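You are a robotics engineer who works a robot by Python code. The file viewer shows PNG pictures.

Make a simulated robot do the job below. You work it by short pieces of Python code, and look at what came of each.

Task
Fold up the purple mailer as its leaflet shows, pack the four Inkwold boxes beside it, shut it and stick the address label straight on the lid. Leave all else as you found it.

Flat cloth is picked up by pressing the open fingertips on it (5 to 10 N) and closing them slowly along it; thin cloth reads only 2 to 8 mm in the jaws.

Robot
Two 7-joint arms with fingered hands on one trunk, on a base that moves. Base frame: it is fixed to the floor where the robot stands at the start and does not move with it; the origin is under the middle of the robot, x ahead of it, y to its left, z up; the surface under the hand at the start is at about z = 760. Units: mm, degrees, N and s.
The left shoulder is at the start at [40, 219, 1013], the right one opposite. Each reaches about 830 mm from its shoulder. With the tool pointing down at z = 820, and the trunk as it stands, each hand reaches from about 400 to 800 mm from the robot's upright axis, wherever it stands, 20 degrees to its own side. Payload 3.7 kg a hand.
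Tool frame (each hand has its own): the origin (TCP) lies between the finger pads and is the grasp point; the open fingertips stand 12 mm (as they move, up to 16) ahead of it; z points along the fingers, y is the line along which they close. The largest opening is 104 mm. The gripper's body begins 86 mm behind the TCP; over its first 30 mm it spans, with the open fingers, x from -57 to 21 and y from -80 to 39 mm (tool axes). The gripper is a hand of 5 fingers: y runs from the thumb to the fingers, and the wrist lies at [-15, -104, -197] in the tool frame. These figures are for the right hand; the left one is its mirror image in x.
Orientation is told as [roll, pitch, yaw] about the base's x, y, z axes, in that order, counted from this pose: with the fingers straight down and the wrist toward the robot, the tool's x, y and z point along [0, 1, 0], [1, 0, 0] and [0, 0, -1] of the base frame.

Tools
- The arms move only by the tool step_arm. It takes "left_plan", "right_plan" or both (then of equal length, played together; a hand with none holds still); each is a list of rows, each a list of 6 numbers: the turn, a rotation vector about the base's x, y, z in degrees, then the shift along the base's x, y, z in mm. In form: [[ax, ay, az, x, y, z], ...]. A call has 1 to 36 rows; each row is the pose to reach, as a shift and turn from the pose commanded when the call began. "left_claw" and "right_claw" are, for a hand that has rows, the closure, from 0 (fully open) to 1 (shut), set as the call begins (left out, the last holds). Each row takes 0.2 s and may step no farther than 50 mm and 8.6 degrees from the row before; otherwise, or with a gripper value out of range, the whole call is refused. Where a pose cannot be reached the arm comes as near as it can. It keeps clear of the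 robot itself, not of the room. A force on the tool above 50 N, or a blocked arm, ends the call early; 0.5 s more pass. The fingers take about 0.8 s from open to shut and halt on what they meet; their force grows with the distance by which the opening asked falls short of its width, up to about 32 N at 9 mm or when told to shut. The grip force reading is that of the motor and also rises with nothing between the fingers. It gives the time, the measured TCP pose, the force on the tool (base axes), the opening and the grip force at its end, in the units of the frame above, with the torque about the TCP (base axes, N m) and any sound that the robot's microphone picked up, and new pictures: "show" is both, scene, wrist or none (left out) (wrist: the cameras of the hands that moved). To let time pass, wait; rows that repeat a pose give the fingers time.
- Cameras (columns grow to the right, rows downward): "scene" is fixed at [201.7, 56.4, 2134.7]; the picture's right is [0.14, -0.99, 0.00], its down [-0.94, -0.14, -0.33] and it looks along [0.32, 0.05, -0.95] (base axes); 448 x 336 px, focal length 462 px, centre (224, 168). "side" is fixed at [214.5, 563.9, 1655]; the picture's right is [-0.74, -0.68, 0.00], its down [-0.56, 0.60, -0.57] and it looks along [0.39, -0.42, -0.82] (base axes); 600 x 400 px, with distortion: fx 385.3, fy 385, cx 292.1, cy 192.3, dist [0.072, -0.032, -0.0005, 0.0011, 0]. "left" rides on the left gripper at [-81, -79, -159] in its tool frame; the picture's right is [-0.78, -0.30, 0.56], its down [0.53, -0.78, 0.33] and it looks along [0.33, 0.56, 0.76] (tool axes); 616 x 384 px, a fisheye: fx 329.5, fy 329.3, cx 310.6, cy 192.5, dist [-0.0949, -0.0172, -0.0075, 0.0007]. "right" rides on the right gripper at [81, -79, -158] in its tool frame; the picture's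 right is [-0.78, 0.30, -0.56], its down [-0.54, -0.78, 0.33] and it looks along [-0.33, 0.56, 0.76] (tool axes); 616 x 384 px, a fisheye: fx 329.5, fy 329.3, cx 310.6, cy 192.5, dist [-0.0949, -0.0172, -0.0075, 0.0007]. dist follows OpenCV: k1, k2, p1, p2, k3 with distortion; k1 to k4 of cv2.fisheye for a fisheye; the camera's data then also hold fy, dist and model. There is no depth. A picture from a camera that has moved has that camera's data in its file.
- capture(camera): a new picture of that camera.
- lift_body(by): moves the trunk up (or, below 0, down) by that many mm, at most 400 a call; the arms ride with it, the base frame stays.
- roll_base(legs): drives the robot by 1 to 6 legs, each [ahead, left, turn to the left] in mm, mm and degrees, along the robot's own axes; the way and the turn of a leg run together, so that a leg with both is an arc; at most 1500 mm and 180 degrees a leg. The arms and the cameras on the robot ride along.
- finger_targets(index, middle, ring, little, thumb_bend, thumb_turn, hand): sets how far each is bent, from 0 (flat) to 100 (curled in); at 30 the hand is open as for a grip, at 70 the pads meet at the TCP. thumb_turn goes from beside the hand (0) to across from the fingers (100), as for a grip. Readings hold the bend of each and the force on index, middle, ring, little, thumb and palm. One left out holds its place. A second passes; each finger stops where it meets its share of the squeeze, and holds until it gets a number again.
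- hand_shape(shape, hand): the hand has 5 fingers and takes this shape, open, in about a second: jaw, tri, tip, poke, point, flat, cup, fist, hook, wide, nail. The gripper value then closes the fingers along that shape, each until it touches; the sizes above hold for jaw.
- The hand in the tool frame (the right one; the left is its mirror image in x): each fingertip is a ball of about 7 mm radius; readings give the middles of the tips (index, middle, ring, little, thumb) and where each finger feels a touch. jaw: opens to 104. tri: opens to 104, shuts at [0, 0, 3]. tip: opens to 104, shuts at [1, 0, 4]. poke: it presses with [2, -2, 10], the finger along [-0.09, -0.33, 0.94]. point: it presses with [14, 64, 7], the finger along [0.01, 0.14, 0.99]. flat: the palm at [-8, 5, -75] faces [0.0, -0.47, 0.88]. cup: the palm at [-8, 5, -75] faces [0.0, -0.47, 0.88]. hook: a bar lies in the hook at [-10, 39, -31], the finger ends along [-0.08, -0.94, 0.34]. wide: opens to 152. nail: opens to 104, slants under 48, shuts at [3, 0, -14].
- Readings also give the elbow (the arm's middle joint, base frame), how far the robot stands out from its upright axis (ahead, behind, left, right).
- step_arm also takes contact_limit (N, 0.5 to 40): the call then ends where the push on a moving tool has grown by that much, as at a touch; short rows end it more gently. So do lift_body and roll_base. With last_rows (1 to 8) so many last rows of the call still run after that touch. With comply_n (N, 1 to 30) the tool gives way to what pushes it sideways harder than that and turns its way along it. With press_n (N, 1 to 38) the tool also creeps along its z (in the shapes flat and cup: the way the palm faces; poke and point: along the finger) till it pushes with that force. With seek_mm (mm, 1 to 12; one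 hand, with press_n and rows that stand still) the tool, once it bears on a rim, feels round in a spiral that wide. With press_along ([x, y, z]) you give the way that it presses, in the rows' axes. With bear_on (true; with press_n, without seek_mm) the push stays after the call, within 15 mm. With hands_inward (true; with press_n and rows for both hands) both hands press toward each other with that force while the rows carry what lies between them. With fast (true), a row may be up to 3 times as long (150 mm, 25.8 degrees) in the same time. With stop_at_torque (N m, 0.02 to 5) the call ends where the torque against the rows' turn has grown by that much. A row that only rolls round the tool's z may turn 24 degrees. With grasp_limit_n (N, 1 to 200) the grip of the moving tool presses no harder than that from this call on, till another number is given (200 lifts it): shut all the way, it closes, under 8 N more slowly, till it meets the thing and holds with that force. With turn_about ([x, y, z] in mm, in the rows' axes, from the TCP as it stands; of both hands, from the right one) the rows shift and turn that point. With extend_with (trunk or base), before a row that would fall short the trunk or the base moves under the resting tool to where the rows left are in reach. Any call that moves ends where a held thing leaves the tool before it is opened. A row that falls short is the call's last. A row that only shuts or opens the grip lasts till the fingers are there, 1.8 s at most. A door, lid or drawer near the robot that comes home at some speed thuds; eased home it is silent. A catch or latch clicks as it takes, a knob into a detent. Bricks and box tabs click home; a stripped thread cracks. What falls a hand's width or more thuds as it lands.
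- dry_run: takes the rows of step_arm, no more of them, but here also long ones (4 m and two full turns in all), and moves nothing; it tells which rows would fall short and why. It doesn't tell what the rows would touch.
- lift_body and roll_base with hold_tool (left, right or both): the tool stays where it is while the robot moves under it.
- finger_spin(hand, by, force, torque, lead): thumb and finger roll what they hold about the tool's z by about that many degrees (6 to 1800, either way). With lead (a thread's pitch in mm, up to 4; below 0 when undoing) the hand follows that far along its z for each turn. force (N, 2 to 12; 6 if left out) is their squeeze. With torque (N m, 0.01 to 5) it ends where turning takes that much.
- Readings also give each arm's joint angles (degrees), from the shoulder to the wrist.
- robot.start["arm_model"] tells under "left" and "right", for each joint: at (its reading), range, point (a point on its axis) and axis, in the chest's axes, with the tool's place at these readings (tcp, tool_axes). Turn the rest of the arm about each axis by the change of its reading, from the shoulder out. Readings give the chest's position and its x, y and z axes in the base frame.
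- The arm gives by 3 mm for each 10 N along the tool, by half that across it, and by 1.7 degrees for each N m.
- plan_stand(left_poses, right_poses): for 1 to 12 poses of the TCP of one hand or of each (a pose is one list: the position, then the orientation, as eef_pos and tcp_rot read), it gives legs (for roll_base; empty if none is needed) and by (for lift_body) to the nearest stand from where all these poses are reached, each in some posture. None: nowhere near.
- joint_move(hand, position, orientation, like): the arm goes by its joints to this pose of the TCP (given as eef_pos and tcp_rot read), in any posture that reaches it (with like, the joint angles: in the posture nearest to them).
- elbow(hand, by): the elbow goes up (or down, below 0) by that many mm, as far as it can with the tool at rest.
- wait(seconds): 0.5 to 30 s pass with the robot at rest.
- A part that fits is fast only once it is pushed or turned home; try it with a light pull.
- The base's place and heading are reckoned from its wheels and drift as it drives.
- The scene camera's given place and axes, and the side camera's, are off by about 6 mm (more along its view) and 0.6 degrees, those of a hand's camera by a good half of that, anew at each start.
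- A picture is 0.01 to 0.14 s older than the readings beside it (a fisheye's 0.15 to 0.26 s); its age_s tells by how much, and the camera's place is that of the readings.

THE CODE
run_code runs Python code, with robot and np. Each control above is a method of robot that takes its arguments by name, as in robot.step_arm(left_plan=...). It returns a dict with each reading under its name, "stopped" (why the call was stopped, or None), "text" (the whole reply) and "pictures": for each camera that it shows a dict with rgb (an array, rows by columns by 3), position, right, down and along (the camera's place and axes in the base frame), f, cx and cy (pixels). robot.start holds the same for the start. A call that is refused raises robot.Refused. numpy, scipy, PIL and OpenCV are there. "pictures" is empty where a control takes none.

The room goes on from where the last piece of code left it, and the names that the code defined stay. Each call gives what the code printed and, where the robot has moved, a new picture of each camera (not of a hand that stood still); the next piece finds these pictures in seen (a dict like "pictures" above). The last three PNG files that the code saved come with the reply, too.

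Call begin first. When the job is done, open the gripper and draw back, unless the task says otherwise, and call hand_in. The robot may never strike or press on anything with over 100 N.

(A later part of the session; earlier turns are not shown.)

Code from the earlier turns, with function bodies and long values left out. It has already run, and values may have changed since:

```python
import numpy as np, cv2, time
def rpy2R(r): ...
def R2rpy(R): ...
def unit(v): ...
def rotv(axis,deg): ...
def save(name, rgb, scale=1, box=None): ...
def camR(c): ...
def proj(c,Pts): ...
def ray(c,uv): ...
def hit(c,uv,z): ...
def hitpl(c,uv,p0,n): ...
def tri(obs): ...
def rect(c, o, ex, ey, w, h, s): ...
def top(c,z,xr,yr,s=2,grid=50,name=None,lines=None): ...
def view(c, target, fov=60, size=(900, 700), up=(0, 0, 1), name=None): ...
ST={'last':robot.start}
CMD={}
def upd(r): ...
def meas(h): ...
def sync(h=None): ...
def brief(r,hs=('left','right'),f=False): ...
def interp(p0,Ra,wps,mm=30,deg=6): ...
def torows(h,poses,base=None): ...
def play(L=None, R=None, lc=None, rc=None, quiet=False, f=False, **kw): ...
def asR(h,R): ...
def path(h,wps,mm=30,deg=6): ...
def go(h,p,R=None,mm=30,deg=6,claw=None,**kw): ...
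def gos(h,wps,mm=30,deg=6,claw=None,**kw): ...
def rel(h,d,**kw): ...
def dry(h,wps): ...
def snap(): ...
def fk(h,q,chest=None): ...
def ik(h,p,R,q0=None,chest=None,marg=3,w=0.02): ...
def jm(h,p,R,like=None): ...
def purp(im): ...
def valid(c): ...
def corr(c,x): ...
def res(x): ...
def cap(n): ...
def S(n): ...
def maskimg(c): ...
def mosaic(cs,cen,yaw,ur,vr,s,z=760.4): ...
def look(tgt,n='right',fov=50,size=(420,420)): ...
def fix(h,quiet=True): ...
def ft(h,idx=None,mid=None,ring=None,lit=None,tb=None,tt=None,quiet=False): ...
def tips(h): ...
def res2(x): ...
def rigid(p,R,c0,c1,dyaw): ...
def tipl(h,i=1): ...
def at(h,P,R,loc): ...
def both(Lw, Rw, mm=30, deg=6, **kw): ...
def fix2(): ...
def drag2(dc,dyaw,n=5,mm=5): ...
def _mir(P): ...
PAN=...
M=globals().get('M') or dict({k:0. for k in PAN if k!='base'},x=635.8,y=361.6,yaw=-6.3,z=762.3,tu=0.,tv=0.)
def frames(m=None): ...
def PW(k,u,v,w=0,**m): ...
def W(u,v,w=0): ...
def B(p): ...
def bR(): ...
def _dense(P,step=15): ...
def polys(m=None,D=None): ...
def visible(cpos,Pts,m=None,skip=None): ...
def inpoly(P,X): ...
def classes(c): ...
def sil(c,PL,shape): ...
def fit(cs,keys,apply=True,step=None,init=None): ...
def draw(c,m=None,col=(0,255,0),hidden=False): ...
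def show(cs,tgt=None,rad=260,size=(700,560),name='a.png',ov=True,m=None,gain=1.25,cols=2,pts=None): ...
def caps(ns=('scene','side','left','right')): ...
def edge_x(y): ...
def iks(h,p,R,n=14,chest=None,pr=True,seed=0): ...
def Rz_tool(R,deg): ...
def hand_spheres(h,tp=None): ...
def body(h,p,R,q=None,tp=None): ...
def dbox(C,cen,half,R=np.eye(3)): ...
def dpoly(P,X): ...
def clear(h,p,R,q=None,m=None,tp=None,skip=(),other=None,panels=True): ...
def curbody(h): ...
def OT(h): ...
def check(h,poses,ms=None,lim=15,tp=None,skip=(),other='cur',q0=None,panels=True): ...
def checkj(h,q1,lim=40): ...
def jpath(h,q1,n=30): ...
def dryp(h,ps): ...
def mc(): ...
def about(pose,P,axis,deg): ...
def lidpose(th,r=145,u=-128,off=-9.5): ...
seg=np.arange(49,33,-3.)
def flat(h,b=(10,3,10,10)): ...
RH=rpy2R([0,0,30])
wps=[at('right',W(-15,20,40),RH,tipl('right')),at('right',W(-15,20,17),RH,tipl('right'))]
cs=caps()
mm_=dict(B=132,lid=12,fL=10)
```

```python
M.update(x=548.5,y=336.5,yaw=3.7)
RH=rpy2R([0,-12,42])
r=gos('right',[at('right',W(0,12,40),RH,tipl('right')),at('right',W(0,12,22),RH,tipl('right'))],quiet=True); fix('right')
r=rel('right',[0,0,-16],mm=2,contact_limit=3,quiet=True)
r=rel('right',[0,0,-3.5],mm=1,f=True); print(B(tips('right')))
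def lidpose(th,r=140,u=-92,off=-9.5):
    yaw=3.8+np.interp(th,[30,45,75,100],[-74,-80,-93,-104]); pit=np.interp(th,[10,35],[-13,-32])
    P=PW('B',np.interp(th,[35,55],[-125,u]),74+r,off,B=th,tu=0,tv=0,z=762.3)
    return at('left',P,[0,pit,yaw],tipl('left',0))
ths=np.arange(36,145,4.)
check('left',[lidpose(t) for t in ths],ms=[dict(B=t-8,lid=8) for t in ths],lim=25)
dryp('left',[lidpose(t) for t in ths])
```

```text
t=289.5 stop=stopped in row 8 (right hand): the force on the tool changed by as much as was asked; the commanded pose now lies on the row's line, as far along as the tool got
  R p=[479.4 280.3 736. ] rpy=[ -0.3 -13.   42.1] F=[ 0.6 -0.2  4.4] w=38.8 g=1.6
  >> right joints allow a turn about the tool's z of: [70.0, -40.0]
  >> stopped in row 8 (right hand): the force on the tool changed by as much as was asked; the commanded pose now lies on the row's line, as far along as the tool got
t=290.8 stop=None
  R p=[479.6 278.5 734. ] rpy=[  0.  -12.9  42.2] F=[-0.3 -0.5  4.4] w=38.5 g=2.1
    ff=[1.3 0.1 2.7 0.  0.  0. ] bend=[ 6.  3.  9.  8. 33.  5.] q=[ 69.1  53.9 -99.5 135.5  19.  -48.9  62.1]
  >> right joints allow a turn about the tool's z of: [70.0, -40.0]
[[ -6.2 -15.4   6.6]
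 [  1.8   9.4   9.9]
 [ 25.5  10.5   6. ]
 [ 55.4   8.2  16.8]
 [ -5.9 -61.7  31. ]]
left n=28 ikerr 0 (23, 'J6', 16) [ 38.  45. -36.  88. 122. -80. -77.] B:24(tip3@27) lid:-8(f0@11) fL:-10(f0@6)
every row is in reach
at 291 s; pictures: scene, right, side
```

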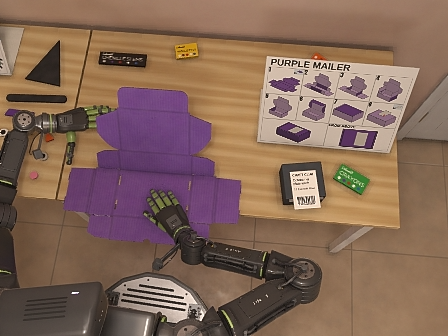

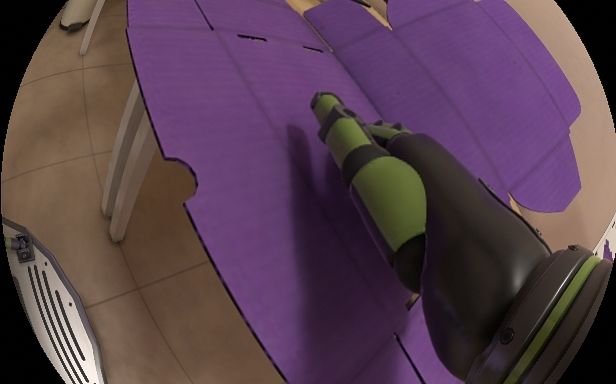

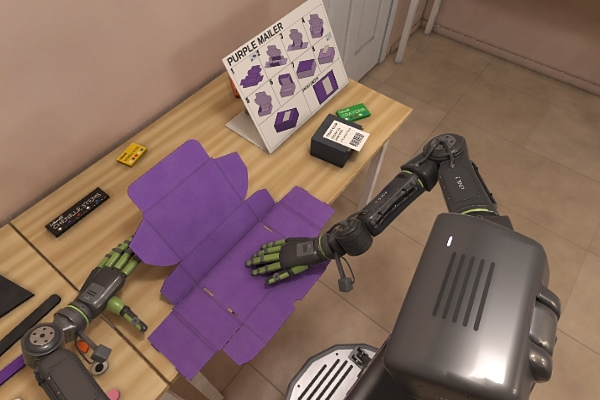

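```python
r=play(R=[CMD['right']]*8,press_n=11,press_along=[0,0,-1],bear_on=True,f=True); print(B(tips('right')))
def lp(th): return lidpose(th,r=np.interp(th,[40,75],[140,108]))
ths=np.arange(36,127,3.)
check('left',[lp(t) for t in ths],ms=[dict(B=t-6,lid=5) for t in ths],lim=25)
r=play(L=path('left',[lp(36)],mm=8)+[lp(t) for t in ths[:18]]); brief(r,['right'])
r=play(L=[lp(t) for t in ths[18:]]+[lp(ths[-1])]*2); brief(r,f=True)
cs=caps(); M.update(B=118,lid=8); fit(cs,['x','y','yaw','B','lid','fL'])
show([cs[1],cs[2]],W(-40,40,100),rad=240)
```

```text
t=292.9 stop=None
  R p=[479.4 280.8 732.3] rpy=[ -0.5 -14.   42.5] F=[-0.5  0.1 11.3] w=39.8 g=5.8
    ff=[4.6 0.1 6.9 0.  0.1 0. ] bend=[ 9.  3. 10.  8. 33.  5.] q=[ 68.   53.9 -99.2 135.4  16.6 -48.5  62.6]
  >> right joints allow a turn about the tool's z of: [70.0, -40.0]
[[ -6.2 -16.    4.6]
 [ -0.5   8.4  10.2]
 [ 25.3  10.    3.9]
 [ 53.1   7.2  16.7]
 [ -7.9 -63.1  29.9]]
left n=31 ikerr 0 (23, 'J6', 21) [ 47.  38. -39.  72. 120. -86. -81.] B:16(tip1@30) eBL:21(f1@30) lid:-8(f0@10) fL:-10(f0@8)
t=297.2 stop=None
  L p=[648.4 502.1 794.3] rpy=[  0.1 -32.  -94.7] F=[ 1.1 -0.8 -1.1] w=170.8 g=1.1
  >> left joints allow a turn about the tool's z of: [40.0, -260.0]
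t=297.2 stop=None
  R p=[480.7 281.9 732.6] rpy=[ -0.7 -14.3  42.5] F=[ 0.2  0.  11.7] w=38.9 g=5.8
  >> left joints allow a turn about the tool's z of: [40.0, -260.0]
t=301.1 stop=None
  L p=[582.6 497.2 777.3] rpy=[   0.2  -32.1 -100.4] F=[ 1.3 -1.1  0.8] w=164.0 g=1.5
  >> left joints allow a turn about the tool's z of: [100.0, -230.0]
t=301.1 stop=None
  L p=[582.6 497.2 777.3] rpy=[   0.2  -32.1 -100.4] F=[ 1.3 -1.1  0.8] w=164.0 g=1.5
    ff=[2.2 0.  0.1 0.1 0.1 0. ] bend=[ 0.  3.  0. 10.  0.  3.] q=[ 45.5  37.8 -37.7  72.8 119.8 -86.5 -81.2]
  R p=[480.  281.4 734.3] rpy=[ -0.5 -14.   42.3] F=[ 1.   1.8 11.4] w=38.9 g=5.9
    ff=[3.7 0.  7.3 0.  0.  0.1] bend=[ 7.  3.  9.  8. 33.  5.] q=[ 67.8  53.8 -99.1 135.2  16.5 -48.5  62.7]
  >> left joints allow a turn about the tool's z of: [100.0, -230.0]
fit {'x': 548.5, 'y': 336.5, 'yaw': 3.6, 'B': 126.0, 'lid': 7.0, 'fL': 12.0} 24147
at 301 s; pictures: scene, left, side, a.png
```

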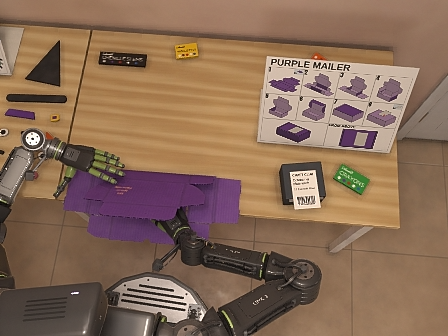

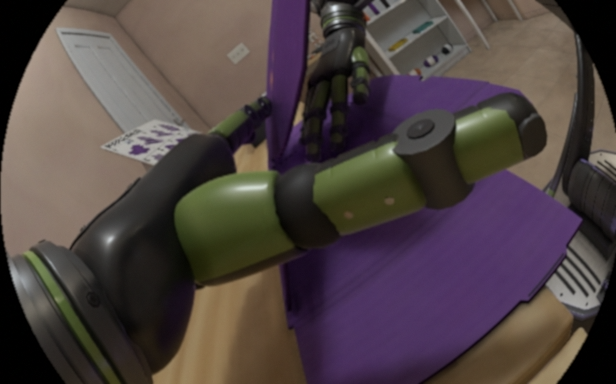

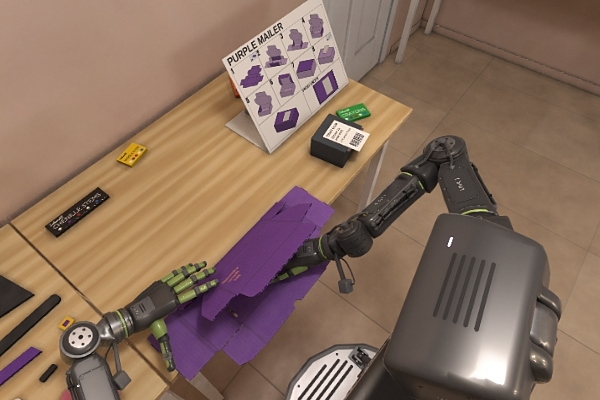

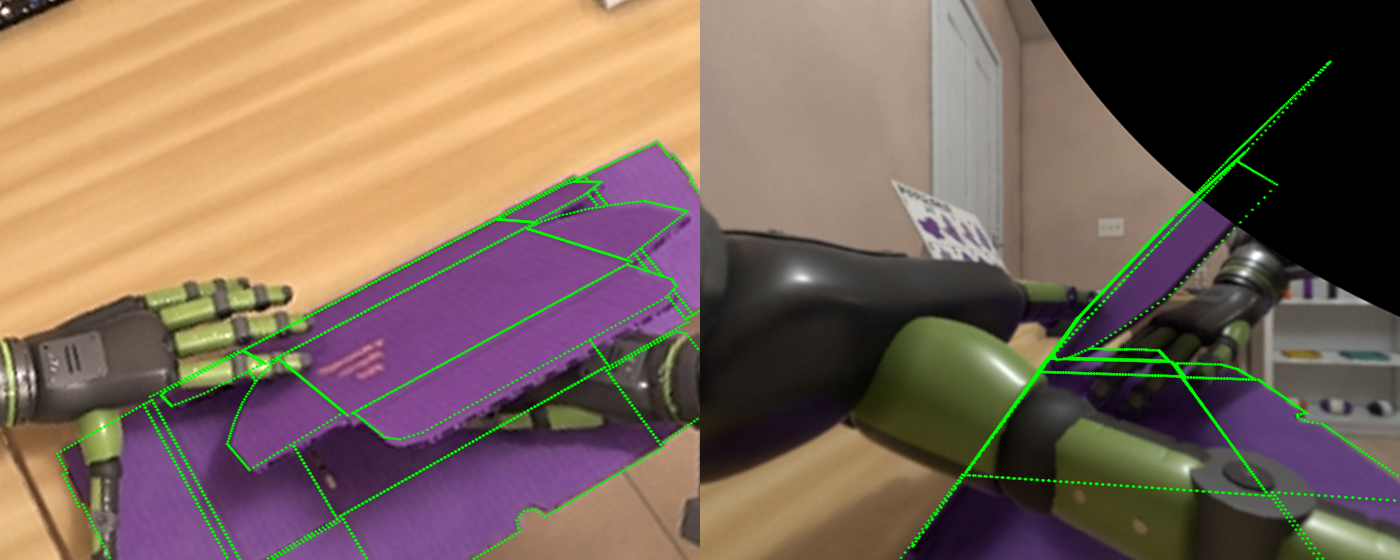

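```python
r=play(L=[lp(t) for t in np.arange(123,66,-4.)]+[lp(67)]*3,f=True)
r=upd(robot.wait(seconds=2))
cs=caps(); M.update(B=85,lid=7,fL=9); fit(cs,['B','lid','fL'])
show([cs[1],cs[2]],W(-40,60,120),rad=240)
```

```text
t=305.4 stop=None
  L p=[684.7 506.  792. ] rpy=[  0.4 -32.1 -86.5] F=[ 0.7 -0.7  1. ] w=168.2 g=0.2
    ff=[0. 0. 0. 0. 0. 0.] bend=[ 0.  3.  0. 10.  0.  3.] q=[ 56.7  31.  -39.2  52.3 116.6 -81.7 -82. ]
  >> left joints allow a turn about the tool's z of: [30.0, -230.0]
fit {'B': 77.5, 'lid': 10.0, 'fL': 12.0} 27440
at 307 s; pictures: scene, left, side, a.png
```

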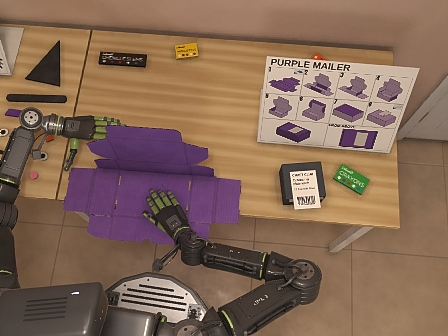

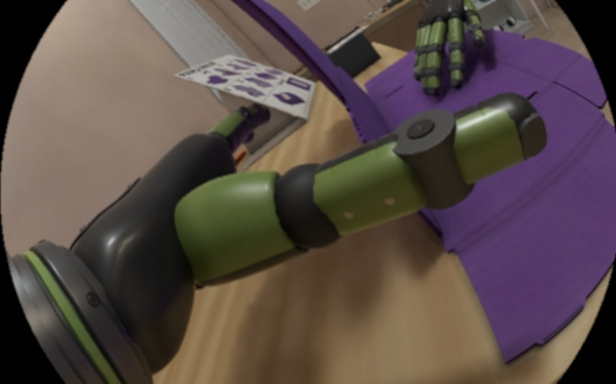

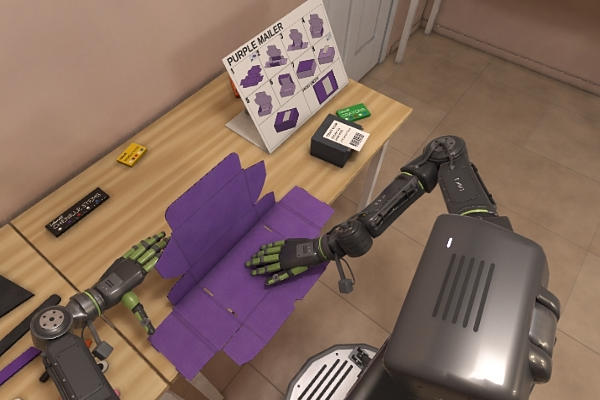

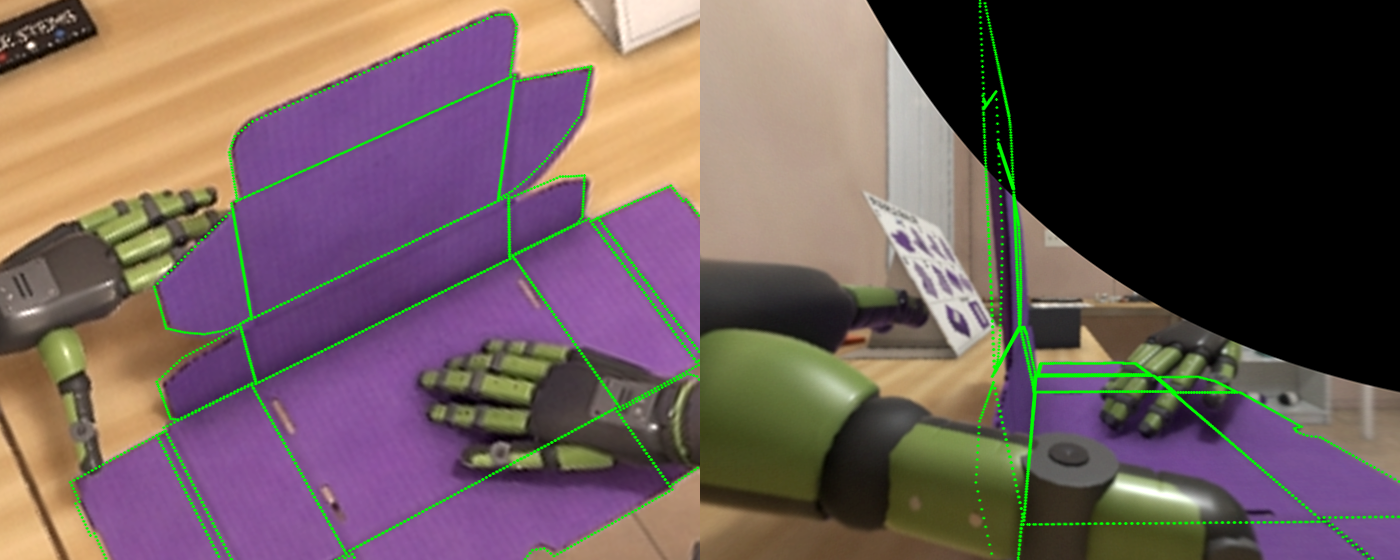

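```python
lib6=r'''
from scipy.optimize import least_squares
from scipy.ndimage import map_coordinates
def _edges(P,step=4):
    P=np.array(P,float); A=[];T=[]
    for a,b in zip(P,np.roll(P,-1,0)):
        L=np.linalg.norm(b-a); n=int(L//step)
        for i in range(n):
            s=(i+.5)/n
            if min(s,1-s)*L>2.5: A.append(a+(b-a)*s); T.append((b-a)/L)
    return np.c_[np.array(A),np.full(len(A),-.6)],np.c_[np.array(T),np.zeros(len(A))]
EDG={k:_edges(v[3]) for k,v in PAN.items()}
def occl(c,Pts):
    o=np.zeros(len(Pts),bool); d=Pts-c['position']; L=np.linalg.norm(d,axis=1); d=d/L[:,None]
    for h in ('left','right'):
        C,r,nm=curbody(h)
        for cc,rr,n in zip(C,r,nm):
            e=cc-c['position']
            if np.linalg.norm(e)<rr+25: continue
            t=d@e; o|=(t>0)&(t<L+rr*.3)&(np.linalg.norm(e-d*t[:,None],axis=1)<rr+4)
    return o
def fit2(cs,keys,apply=True,rng=(5,3,2),init=None,only=None,pr=True):
    m=dict(M,**(init or {})); m0=dict(m)
    IM=[np.log(cv2.GaussianBlur(c['rgb'].astype(np.float32),(0,0),0.7)+12) for c in cs]
    for Rg_ in rng:
        Fm=frames(m); obs=[]
        for ci,c in enumerate(cs):
            H,Wd=c['rgb'].shape[:2]
            for k in (only or PAN):
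                A,T=EDG[k]; R,t=Fm[k]; Pw=A@R.T+t
                ok=visible(c['position'],Pw,m,k)&~occl(c,Pw)
                uv=proj(c,Pw); tt=proj(c,Pw+T@R.T)-uv; ln=np.linalg.norm(tt,axis=1)
                ok&=(uv[:,0]>8)&(uv[:,0]<Wd-8)&(uv[:,1]>8)&(uv[:,1]<H-8)&(ln>1e-3)
                if c.get('model')=='fisheye': ok&=np.hypot(uv[:,0]-308,uv[:,1]-192)<295
                if not ok.any(): continue
                uv=uv[ok]; tg=tt[ok]/ln[ok,None]; n=np.c_[-tg[:,1],tg[:,0]]
                Rp=Rg_*(1.5 if c.get('model')=='fisheye' else .7); s=np.arange(-Rp-1,Rp+1.01,.5)
                prof=0
                for da in (-1,0,1):
                    q=uv[:,None]+n[:,None]*s[None,:,None]+tg[:,None]*da-.5
                    prof=prof+np.stack([map_coordinates(IM[ci][...,j],[q[...,1],q[...,0]],order=1,mode='nearest') for j in range(3)],-1)/3
                g=np.linalg.norm(prof[:,4:]-prof[:,:-4],axis=2); ss=s[2:-2]
                j=(g*np.exp(-.5*(ss/(Rp*1.2))**2)).argmax(1); gm=g[np.arange(len(j)),j]
                good=(gm>0.13)&(j>0)&(j<len(ss)-1)
                if not good.any(): continue
                i=np.where(good)[0]; a,b,cc=g[i,j[i]-1],g[i,j[i]],g[i,j[i]+1]
                off=ss[j[i]]+.5*np.clip(.5*(a-cc)/np.minimum(a-2*b+cc,-1e-6),-1,1)
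                obs.append((ci,k,A[ok][i],uv[i]+n[i]*off[:,None],n[i],np.minimum(gm[i]/.4,1)*np.sqrt(np.minimum(ln[ok][i]*2,1))))
        def res(x):
            Fm=frames(dict(m,**dict(zip(keys,x)))); out=[]
            for ci,k,A,uv,n,w in obs:
                R,t=Fm[k]; out.append(((proj(cs[ci],A@R.T+t)-uv)*n).sum(1)*w)
            out.append([(xx-m0[k])*.1 for k,xx in zip(keys,x)])
            return np.concatenate(out)
        s_=least_squares(res,[m[k] for k in keys],loss='cauchy',f_scale=.8,max_nfev=12,diff_step=1e-4,x_scale='jac')
        m.update(zip(keys,[float(x) for x in s_.x]))
    sd=np.sqrt(np.diag(np.linalg.inv(s_.jac.T@s_.jac+1e-6*np.eye(len(keys)))))*2
    if pr: print('fit2',' '.join('%s=%.1f%s'%(k,m[k],'' if e<1.5 else '(?%.0f)'%e) for k,e in zip(keys,sd)),'n',len(s_.fun),'med %.2f'%np.median(abs(s_.fun)))
    if apply: M.update(m)
    return m
'''
open('lib6.py','w').write(lib6); exec(lib6)
t=time.time()
fit2(cs,['x','y','yaw','B','lid','fL','fR','tuck','eBL','eBR','F'],apply=False,init=dict(B=80,lid=6))
fit2(cs[:2],['x','y','yaw','B','lid','fL','fR','tuck','eBL','eBR','F'],apply=False,init=dict(B=80,lid=6))
fit2(cs[2:],['x','y','yaw','z','tu','tv','B','lid','fL','fR','tuck','eBL','eBR','F'],apply=False,init=dict(B=80,lid=6)); print(time.time()-t)
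```

```text
fit2 x=549.0 y=334.1 yaw=3.6 B=82.8 lid=2.0 fL=11.7 fR=2.7 tuck=1.2 eBL=1.1 eBR=2.3 F=2.1 n 1874 med 0.30
fit2 x=547.9 y=334.4 yaw=3.6 B=81.1 lid=4.0(?2) fL=11.6(?2) fR=1.7(?2) tuck=1.2(?2) eBL=0.7(?2) eBR=1.3(?2) F=6.5(?2) n 1356 med 0.20
fit2 x=550.1 y=329.5 yaw=3.8 z=762.9 tu=-0.0 tv=0.1 B=81.3 lid=4.8 fL=12.0 fR=-9.8(?2000) tuck=-0.1(?20) eBL=6.5(?2) eBR=5.4(?2) F=0.5 n 532 med 0.53
13.177247762680054
at 307 s; pictures: none, as the robot has not moved
```

```python
M.update(B=82,lid=3,fL=11,x=548.8,y=334.3,yaw=3.6)
ths=np.r_[np.arange(70,130,4.),130,132,134]
check('left',[lp(t) for t in ths],ms=[dict(B=max(t,82),lid=3) for t in ths],lim=25)
print({k:v for k,v in clear('right',*meas('right'),m=dict(B=135,lid=8)).items() if v[0]<40})
r=play(L=[lp(t) for t in ths]+[lp(134)]*4); brief(r,['right'])
cs=caps(('scene','side','left')); fit2(cs,['B','lid'],apply=False,init=dict(B=133,lid=6))
r=play(L=[lp(t) for t in np.arange(130,70,-4.)]+[lp(70)]*3,quiet=True)
r=upd(robot.wait(seconds=2))
cs=caps(); fit2(cs,['x','y','yaw','B','lid','fL','fR','eBL','eBR'],init=dict(B=87))
show([cs[1],cs[2]],W(-40,60,120),rad=240)
```

```text
left n=18 ikerr 0 (24, 'J6', 8) [ 44.  39. -39.  76. 121. -84. -80.] B:19(tip1@17) eBL:24(f1@17) lid:3(tip0@9) fL:4(f0@3)
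{'table': (np.float64(-0.8244434095345241), 'tip2'), 'base': (np.float64(-2.324443409534524), 'tip2'), 'F': (np.float64(15.909542529757232), 'th'), 'B': (np.float64(23.280830401415457), 'f3'), 'lid': (np.float64(17.27958083935165), 'f3'), 'fR': (np.float64(27.50296648065479), 'flange'), 'tuck': (np.float64(26.342833520662353), 'wrist')}
t=312.4 stop=None
  L p=[570.7 493.7 775.3] rpy=[   0.3  -32.1 -100.8] F=[ 1.1 -0.1  1.8] w=174.7 g=0.6
  >> left joints allow a turn about the tool's z of: [100.0, -230.0]
t=312.4 stop=None
  R p=[480.1 281.5 731.9] rpy=[ -0.5 -13.9  42.4] F=[ 1.3  0.5 10.5] w=39.2 g=5.7
  >> left joints allow a turn about the tool's z of: [100.0, -230.0]
fit2 B=129.1 lid=12.2 n 1325 med 0.31
fit2 x=550.1 y=333.8 yaw=3.6 B=84.8 lid=5.0 fL=14.7(?3) fR=1.6(?4) eBL=3.7(?2) eBR=4.3(?2) n 1640 med 0.33
at 320 s; pictures: scene, left, side, a.png
```

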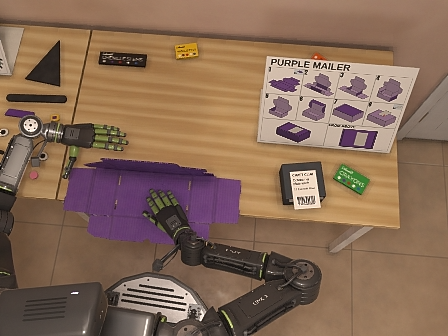

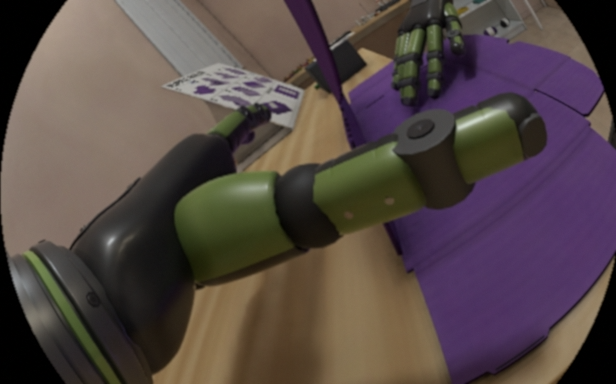

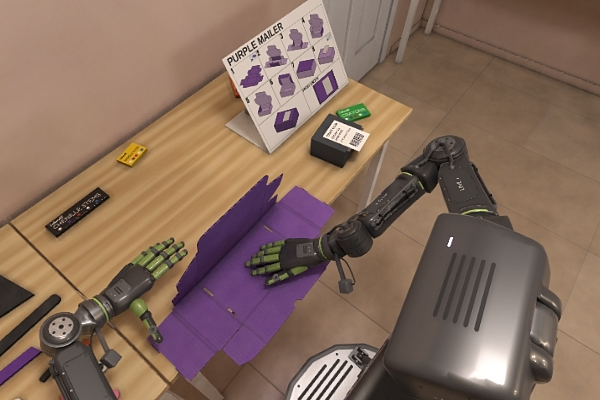

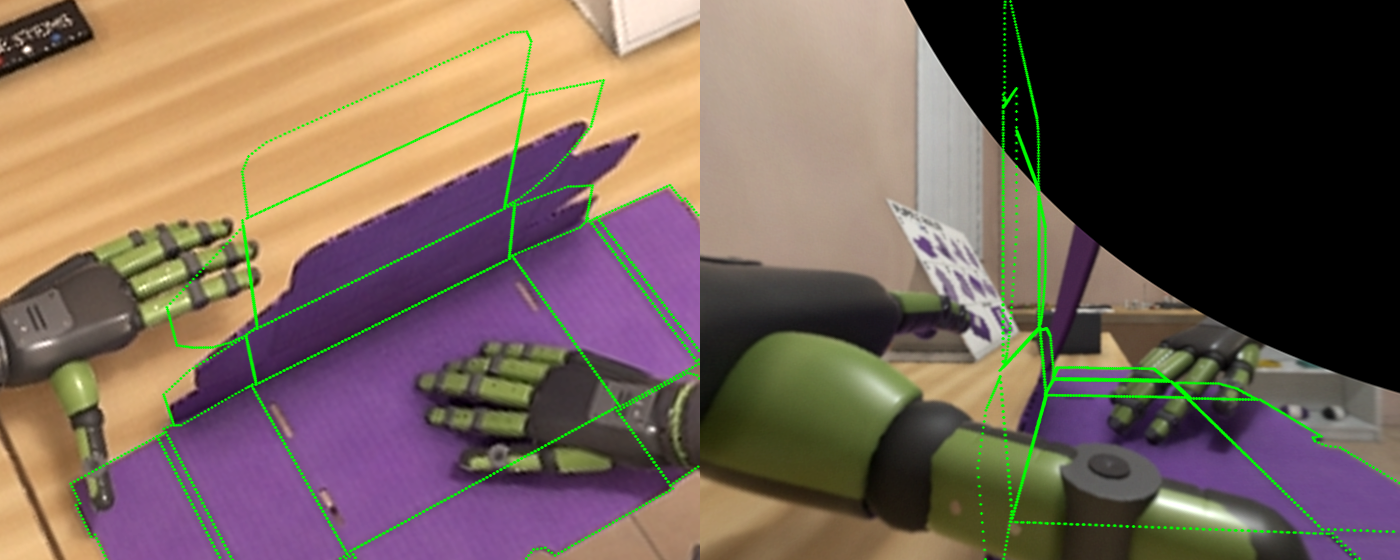

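```python
fit(cs,['B','lid'],init=dict(B=100,lid=3))
fit2(cs,['x','y','yaw','B','lid','fL','fR','eBL','eBR','tuck'],init=dict(eBL=0,eBR=0,fR=0,fL=11))
show([cs[1],cs[3]],W(-40,60,120),rad=240)
```

```text
fit {'B': 100.5, 'lid': 3.5} 25105
fit2 x=549.8 y=333.8 yaw=3.5 B=101.2 lid=0.1 fL=13.7 fR=4.9(?2) eBL=-0.9 eBR=0.3 tuck=7.1 n 1962 med 0.33
at 320 s; pictures: a.png
```

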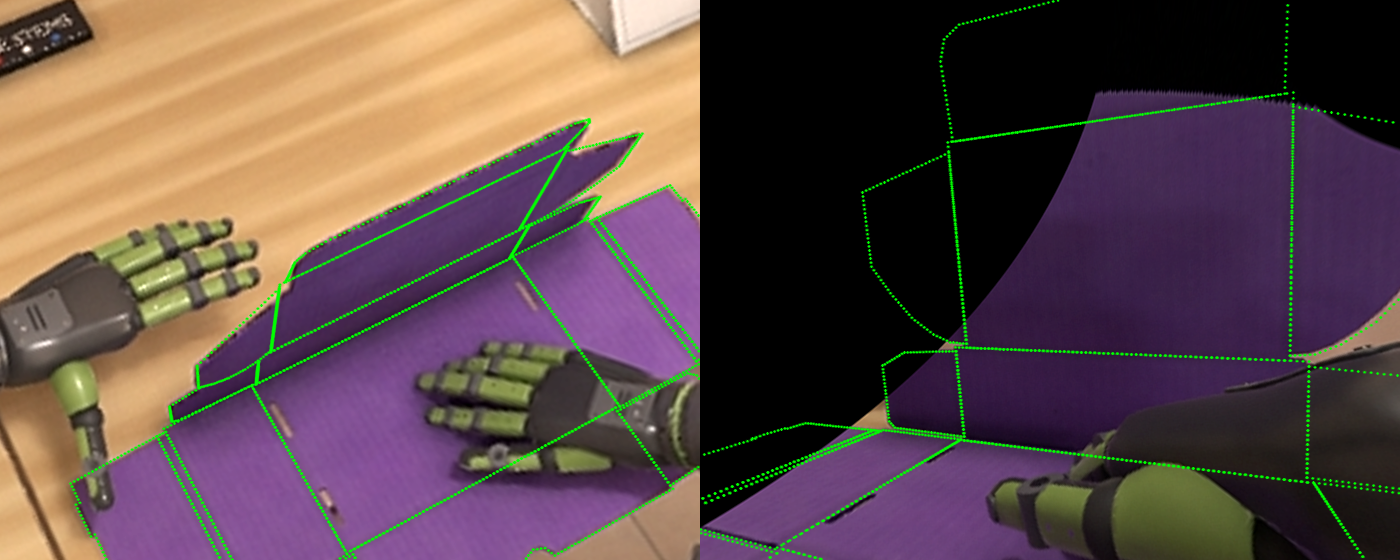

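```python
M.update(tuck=2,lid=2,B=101,fR=1,eBL=0,eBR=0)
fit2(cs,['B','lid'])
for i in range(2):
    r=upd(robot.wait(seconds=10)); cs=caps(); fit2(cs,['B','lid'],rng=(3,2))
```

```text
fit2 B=101.0 lid=1.9 n 1833 med 0.31
fit2 B=101.5 lid=1.4 n 1873 med 0.30
fit2 B=101.4 lid=1.3 n 1878 med 0.30
at 340 s; pictures: scene, side
```

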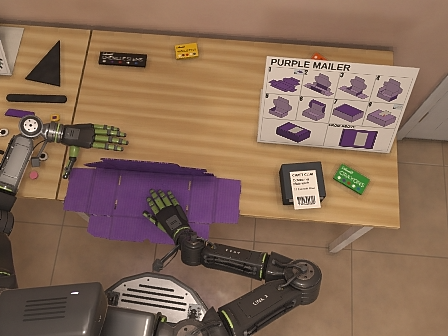

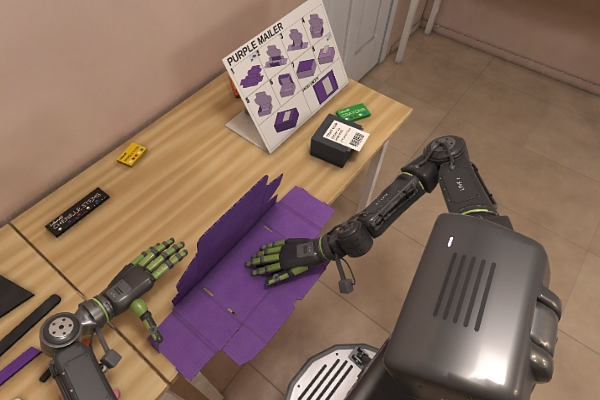

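```python
def backpose(th,r=150,u=-70,yaw=-45):
    return at('left',PW('B',u,74+r,8.5,B=th),[0,-30,yaw],tipl('left',1))
p0,R0_=CMD['left']
wps=[(p0+bR()@[-110,-10,40],R0_),at('left',W(-215,20,150),[0,-30,-70],tipl('left',1)),backpose(116,u=-150),backpose(110)]
ps=path('left',wps); check('left',ps,lim=40)
if dryp('left',ps):
    r=play(L=ps,quiet=True); fix('left')
    def trial(th):
        r=play(L=[backpose(t) for t in np.linspace(108,th,14)]+[backpose(th)]*2,f=True)
        cs=caps(('scene','side','right')); fit(cs,['B'],init=dict(B=th,lid=-2),step=(4,2)); fit2(cs,['B','lid'])
        r=play(L=[backpose(t) for t in np.linspace(th,110,12)]+[backpose(110)]*4,quiet=True)
        cs=caps(); fit(cs,['B'],init=dict(B=92,lid=1),step=(4,2)); fit2(cs,['B','lid'])
    trial(68)
```

```text
left n=17 ikerr 2 (3, 'J4', 14) [  8.  45. -15. 141.  49. -54.   7.] lid:10(tip2@16) fL:8(tip3@15)
every row is in reach
t=349.0 stop=None
  L p=[604.1 461.8 838.7] rpy=[  0.  -30.2 -45.3] F=[ 0.  -0.2  0.5] w=168.1 g=0.0
    ff=[0.  0.1 0.  0.5 0.  0. ] bend=[ 0.  3.  0. 17.  0.  3.] q=[-57.8 132.1  32.  119.8 137.4  19.9 -35.7]
  >> left joints allow a turn about the tool's z of: [10.0, -20.0]
fit {'B': 64.0} 29281
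fit2 B=62.1 lid=1.0(?2) n 1431 med 0.31
fit {'B': 76.0} 37569
fit2 B=76.5 lid=-0.7 n 1652 med 0.33
at 353 s; pictures: scene, left, side
```

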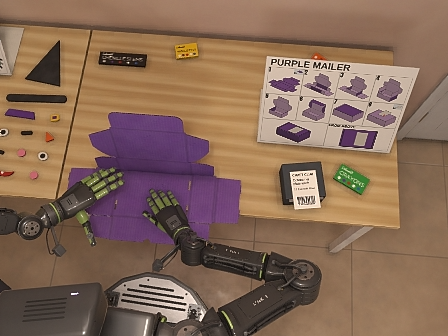

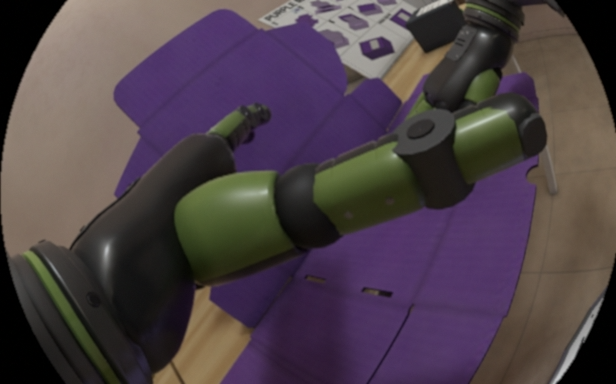

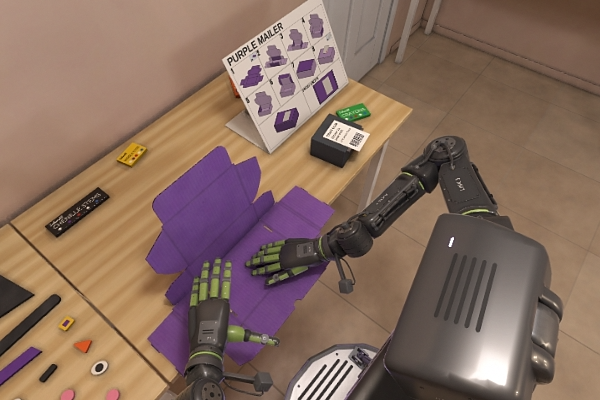

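```python
wps=[backpose(110,u=-150),at('left',W(-225,20,150),[0,-30,-70],tipl('left',1)),(lp(60)[0]+bR()@[-120,-10,40],lp(60)[1]),(lp(60)[0]+bR()@[-60,0,10],lp(60)[1]),lp(62)]
ps=path('left',wps); check('left',ps,lim=30)
if dryp('left',ps):
    r=play(L=ps,f=True); fix('left')
    def trial2(th):
        r=play(L=[lp(t) for t in np.linspace(66,th,16)]+[lp(th)]*2,quiet=True); print(th,r['left_finger forces'],B(tips('left'))[0])
        r=play(L=[lp(t) for t in np.linspace(th,64,14)]+[lp(64)]*4,quiet=True)
        cs=caps(); fit(cs,['B'],step=(4,2)); fit2(cs,['B','lid'])
    trial2(112)
```

```text
left n=20 ikerr 0 (3, 'J4', 0) [ 56.  32. -41.  54. 118. -78. -80.] lid:29(f0@19) fL:29(f0@19)
every row is in reach
t=358.6 stop=None
  L p=[691.  505.1 792.4] rpy=[  0.2 -32.1 -83.7] F=[ 0.5  0.1 -0.4] w=168.1 g=0.0
    ff=[0.  0.1 0.  0.  0.  0. ] bend=[ 0.  3.  0. 10.  0.  3.] q=[ 56.7  32.2 -41.8  53.9 118.6 -77.5 -80.8]
  >> left joints allow a turn about the tool's z of: [30.0, -230.0]
112 [0.4, 0.1, 0.0, 0.0, 0.1, 0.0] [-90.8  39.  106.2]
fit {'B': 92.5} 27043
fit2 B=92.2 lid=1.3 n 1782 med 0.33
at 368 s; pictures: scene, left, side
```

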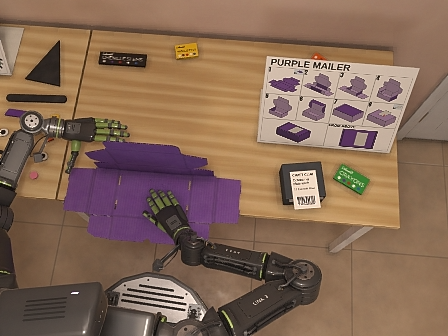

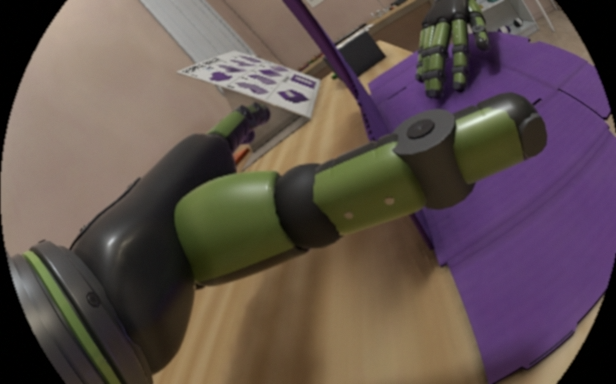

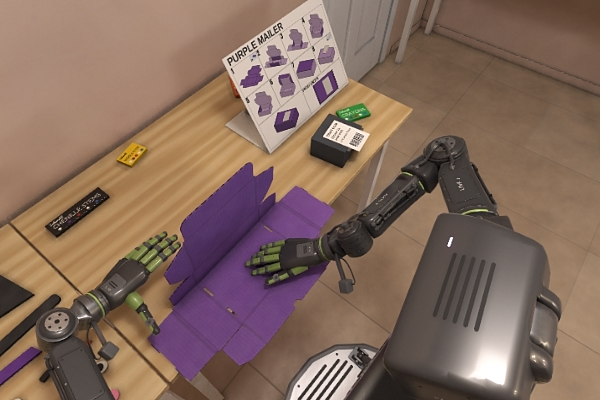

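```python
p0,R0_=CMD['left']
r=gos('left',[(p0+bR()@[-110,0,40],R0_),([560,700,900],[0,-15,-60])],quiet=True)
sync('right')
r=rel('right',[0,0,12],mm=3,quiet=True); r=rel('right',[-5,-5,30],mm=10,quiet=True)
r=go('right',[470,170,880],[0,0,40],quiet=True)
r=upd(robot.roll_base(legs=[[-120,0,0]])); sync(); brief(r,f=True); print(r['robot x, y, heading'])
upd(robot.hand_shape(shape='jaw',hand='right'))
r=both([([480,640,880],[0,-10,-50])],[([490,120,880],[0,-5,50])],f=True)
cs=caps(); fit2(cs[:2],['x','y','yaw','B','lid'],apply=False); fit2(cs[2:],['x','y','yaw','z','B','lid'],apply=False);  fit2(cs[3:],['x','y','yaw','B','lid'],apply=False); fit2(cs[2:3],['x','y','yaw','B','lid'],apply=False)
show(cs[2:],W(0,20,60),rad=260)
```

```text
t=377.1 stop=None
  L p=[439.8 700.5 901.9] rpy=[  0.  -15.  -60.1] F=[-0.7 -1.3  0.4] w=168.5 g=0.0
    ff=[0. 0. 0. 0. 0. 0.] bend=[ 0.  3.  0. 10.  0.  3.] q=[ 47.7  80.4 -35.8  96.2 123.7 -67.6 -51.1]
  R p=[352.4 168.5 873.5] rpy=[ 0.5  2.  39.8] F=[-0.2  0.5 -0.7] w=40.0 g=0.0
    ff=[0.  0.1 0.1 0.  0.1 0. ] bend=[15.  3. 10.  8. 33.  5.] q=[100.6  71.7 -92.  136.3  82.8 -61.4  28.2]
[-8.6, 349.4, -0.6]
t=380.5 stop=None
  L p=[480.8 639.6 880. ] rpy=[ -0.1 -10.1 -50. ] F=[ 1.   0.3 -0.8] w=168.5 g=0.0
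    ff=[0.  0.1 0.1 0.  0.1 0. ] bend=[ 0.  3.  0. 10.  0.  3.] q=[ 54.4  69.9 -41.3 102.5 100.3 -63.3 -25. ]
  R p=[490.5 119.8 878.7] rpy=[ 0.1 -5.1 49.8] F=[-0.2  0.  -0.9] w=101.8 g=0.1
    ff=[0.  0.  0.1 0.  0.1 0. ] bend=[30. 30. 30. 30. 30. 97.] q=[ 92.9  64.9 -87.4 103.  102.4 -53.6 -14.9]
  >> left joints allow a turn about the tool's z of: [150.0, -180.0]
  >> right joints allow a turn about the tool's z of: [180.0, -150.0]
fit2 x=547.7 y=333.9 yaw=3.5 B=89.9 lid=3.0 n 1235 med 0.26
fit2 x=548.4 y=334.7 yaw=3.7 z=760.0 B=90.5 lid=1.4 n 717 med 0.36
fit2 x=547.2 y=333.8 yaw=3.7 B=94.9(?3) lid=-4.1(?4) n 415 med 0.56
fit2 x=546.2 y=334.9 yaw=3.7 B=90.9 lid=1.5(?2) n 303 med 0.32
at 381 s; pictures: scene, right, left, side, a.png
```

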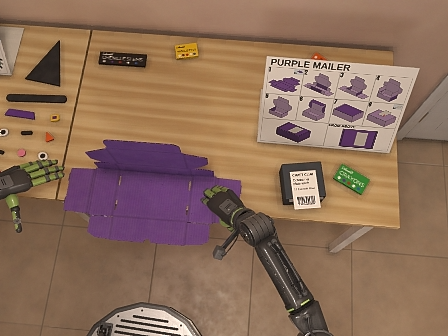

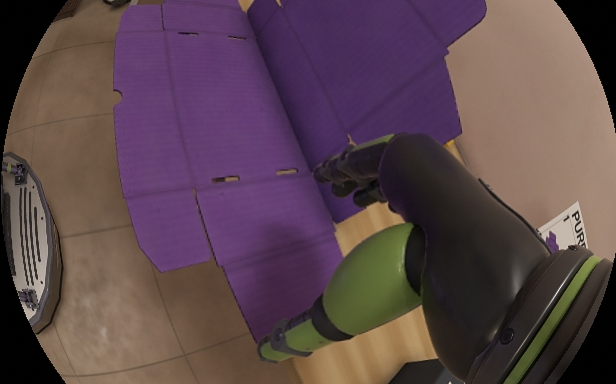

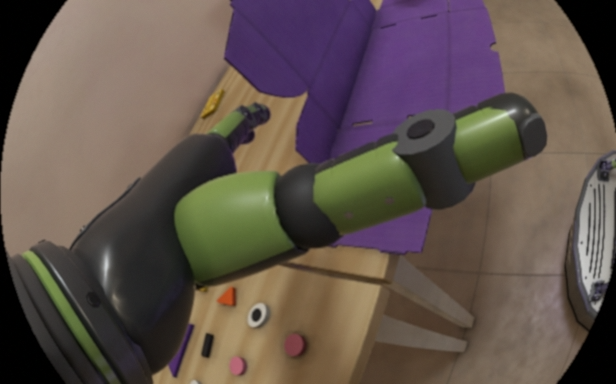

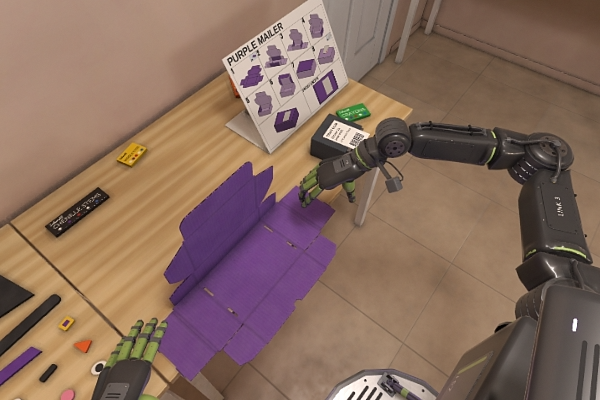

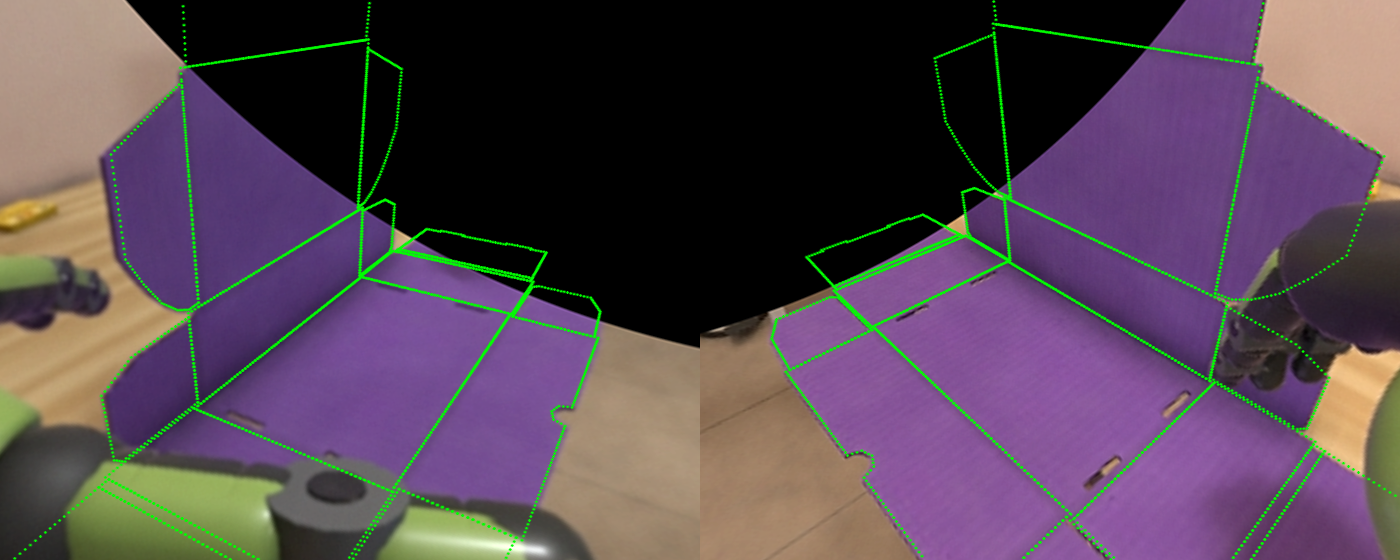

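```python
M.update(x=547.5,y=334.3,yaw=3.6,B=90.5,lid=1.5,fL=8,F=0)
r=go('right',CMD['right'][0],claw=0.45,quiet=True); upd(robot.wait(seconds=.6)); print(ST['last']['right_fingertips'])
for yaw in (70,80):
    p,R=W(20,4,11),rpy2R([0,0,yaw+3.6]); q,e=ik('right',p,R)
    print(yaw,np.round(q),{k:(round(v[0]),v[1]) for k,v in clear('right',p,R,q,m=dict(F=128)).items() if v[0]<30})
def fpose(th,r=55,u=-55,off=-9.5):
    return at('left',PW('F',u,-74-r,off,F=th),[0,np.interp(th,[0,60,110],[-40,-34,-22]),-26],tipl('left',1))
pre=fpose(-14); pre0=(pre[0]+bR()@[-15,-50,0],pre[1])
wps=[([400,600,860],[0,-30,-35]),(pre0[0]+[-10,30,60],pre0[1]),pre0,pre]
psL=path('left',wps); q=check('left',psL,lim=30)
ths=np.arange(-12,129,5.)
hb=body('right',W(20,4,11),rpy2R([0,0,80]))
check('left',[fpose(t) for t in ths],ms=[dict(F=max(t,0)) for t in ths],lim=25,q0=q,other=hb)
dryp('left',psL+[fpose(t) for t in ths])
```

```text
[[6.0, 35.4, 3.7], [-9.9, 35.4, 4.1], [-27.5, 36.6, 0.6], [-43.1, 38.3, -12.9], [0.1, -35.6, 2.9]]
70 [ 82.  25. -89.  71. 104. -54. -35.] {'table': (1, 'tip1'), 'base': (0, 'tip1'), 'F': (-7, 'th'), 'B': (5, 'f3'), 'lid': (8, 'f3')}
80 [ 81.  22. -86.  65. 109. -61. -50.] {'table': (1, 'tip1'), 'base': (0, 'tip1'), 'F': (1, 'th'), 'B': (10, 'f3'), 'lid': (12, 'f3'), 'fR': (18, 'wrist'), 'tuck': (23, 'wrist')}
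left n=18 ikerr 22 (3, 'J4', 6) [  62.   35. -133.  123.  -48.  -82.  117.] F:10(f0@17) eFL:14(f3@17)
left n=29 ikerr 0 (5, 'J4', 21) [  91.   42. -124.  134.    0.  -63.  103.] F:-4(tip2@11) eFL:6(f3@3)
left hand would fall short: row 4, 5, 6, 7 (row 4: joint 4 at its end (1 is at the shoulder); short by 10.0 mm and 1.0 degrees; another posture of the arm reaches the last pose; with extend_with the robot looks for a place from which the rows are in reach)
at 383 s; pictures: scene, right, side
```

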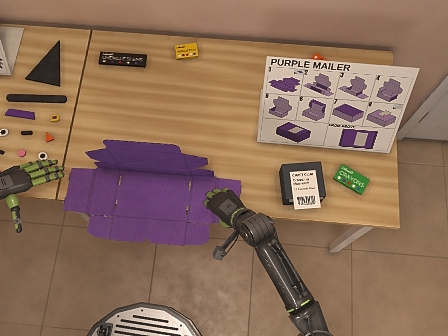

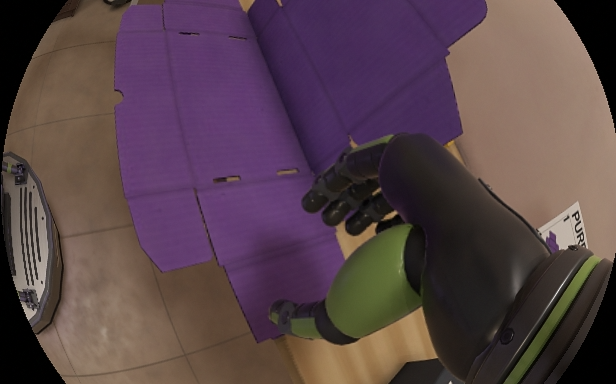

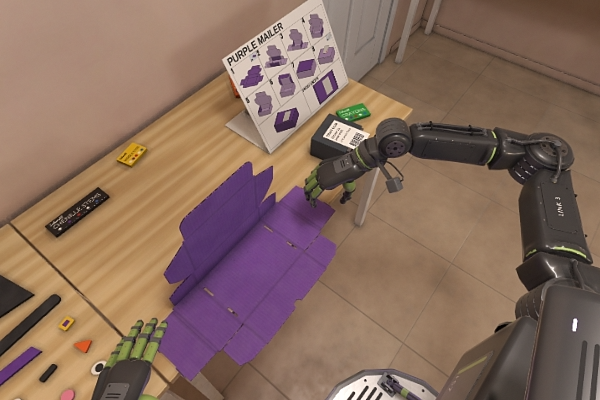

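```python
ch0=(np.array(ST['last']['chest position']),np.array(ST['last']['chest axes']).T); print(ch0[0])
def fpose(th,r=55,u=-65,off=-9.5,yaw=-42):
    return at('left',PW('F',u,-74-r,off,F=th),[0,np.interp(th,[0,60,110],[-42,-34,-22]),yaw],tipl('left',2))
for dz,dx in ((0,0),(100,0),(0,-80),(60,-60)):
    ch=(ch0[0]+[dx,0,dz],ch0[1]); q=ST['last']['left_joint angles']; out=[]
    pre=fpose(-14); pre0=(pre[0]+bR()@[-30,-45,0],pre[1])
    for p,R in interp(*CMD['left'],[(pre0[0]+[0,40,70],pre0[1]),pre0])+[fpose(t) for t in np.arange(-14,129,7.)]:
        q,e=ik('left',p,R,q,ch); out.append(np.r_[q,e])
    out=np.array(out); print(dz,dx,np.round(out.min(0)),np.round(out.max(0)))
print(np.array([B(fpose(90)[0]+fpose(90)[1]@t) for t in ST['last']['left_fingertips']]))
```

```text
[  -7.8  353.6 1034. ]
0 0 [-31.  36. -49. 109.  12. -56. -23.   0.] [ 49.  85. -14. 137. 100.  -1.  23.   0.]
100 0 [-21.  26. -51.  96.  33. -46. -32.   0.] [ 37.  76. -23. 121.  98.  18. -11.   0.]
0 -80 [-10.  32. -45.  90.  33. -62. -29.   0.] [ 58.  70. -25. 125.  96.  -4.   3.   0.]
60 -60 [-12.  27. -46.  94.  37. -53. -32.   0.] [ 48.  69. -26. 119.  96.   8.  -6.   0.]
[[ -34.2 -116.5   55.4]
 [ -42.6  -93.6   49.1]
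 [ -65.   -83.5   55. ]
 [ -97.   -88.8   46.2]
 [ -79.7 -293.2   49.3]]
at 383 s; pictures: none, as the robot has not moved
```

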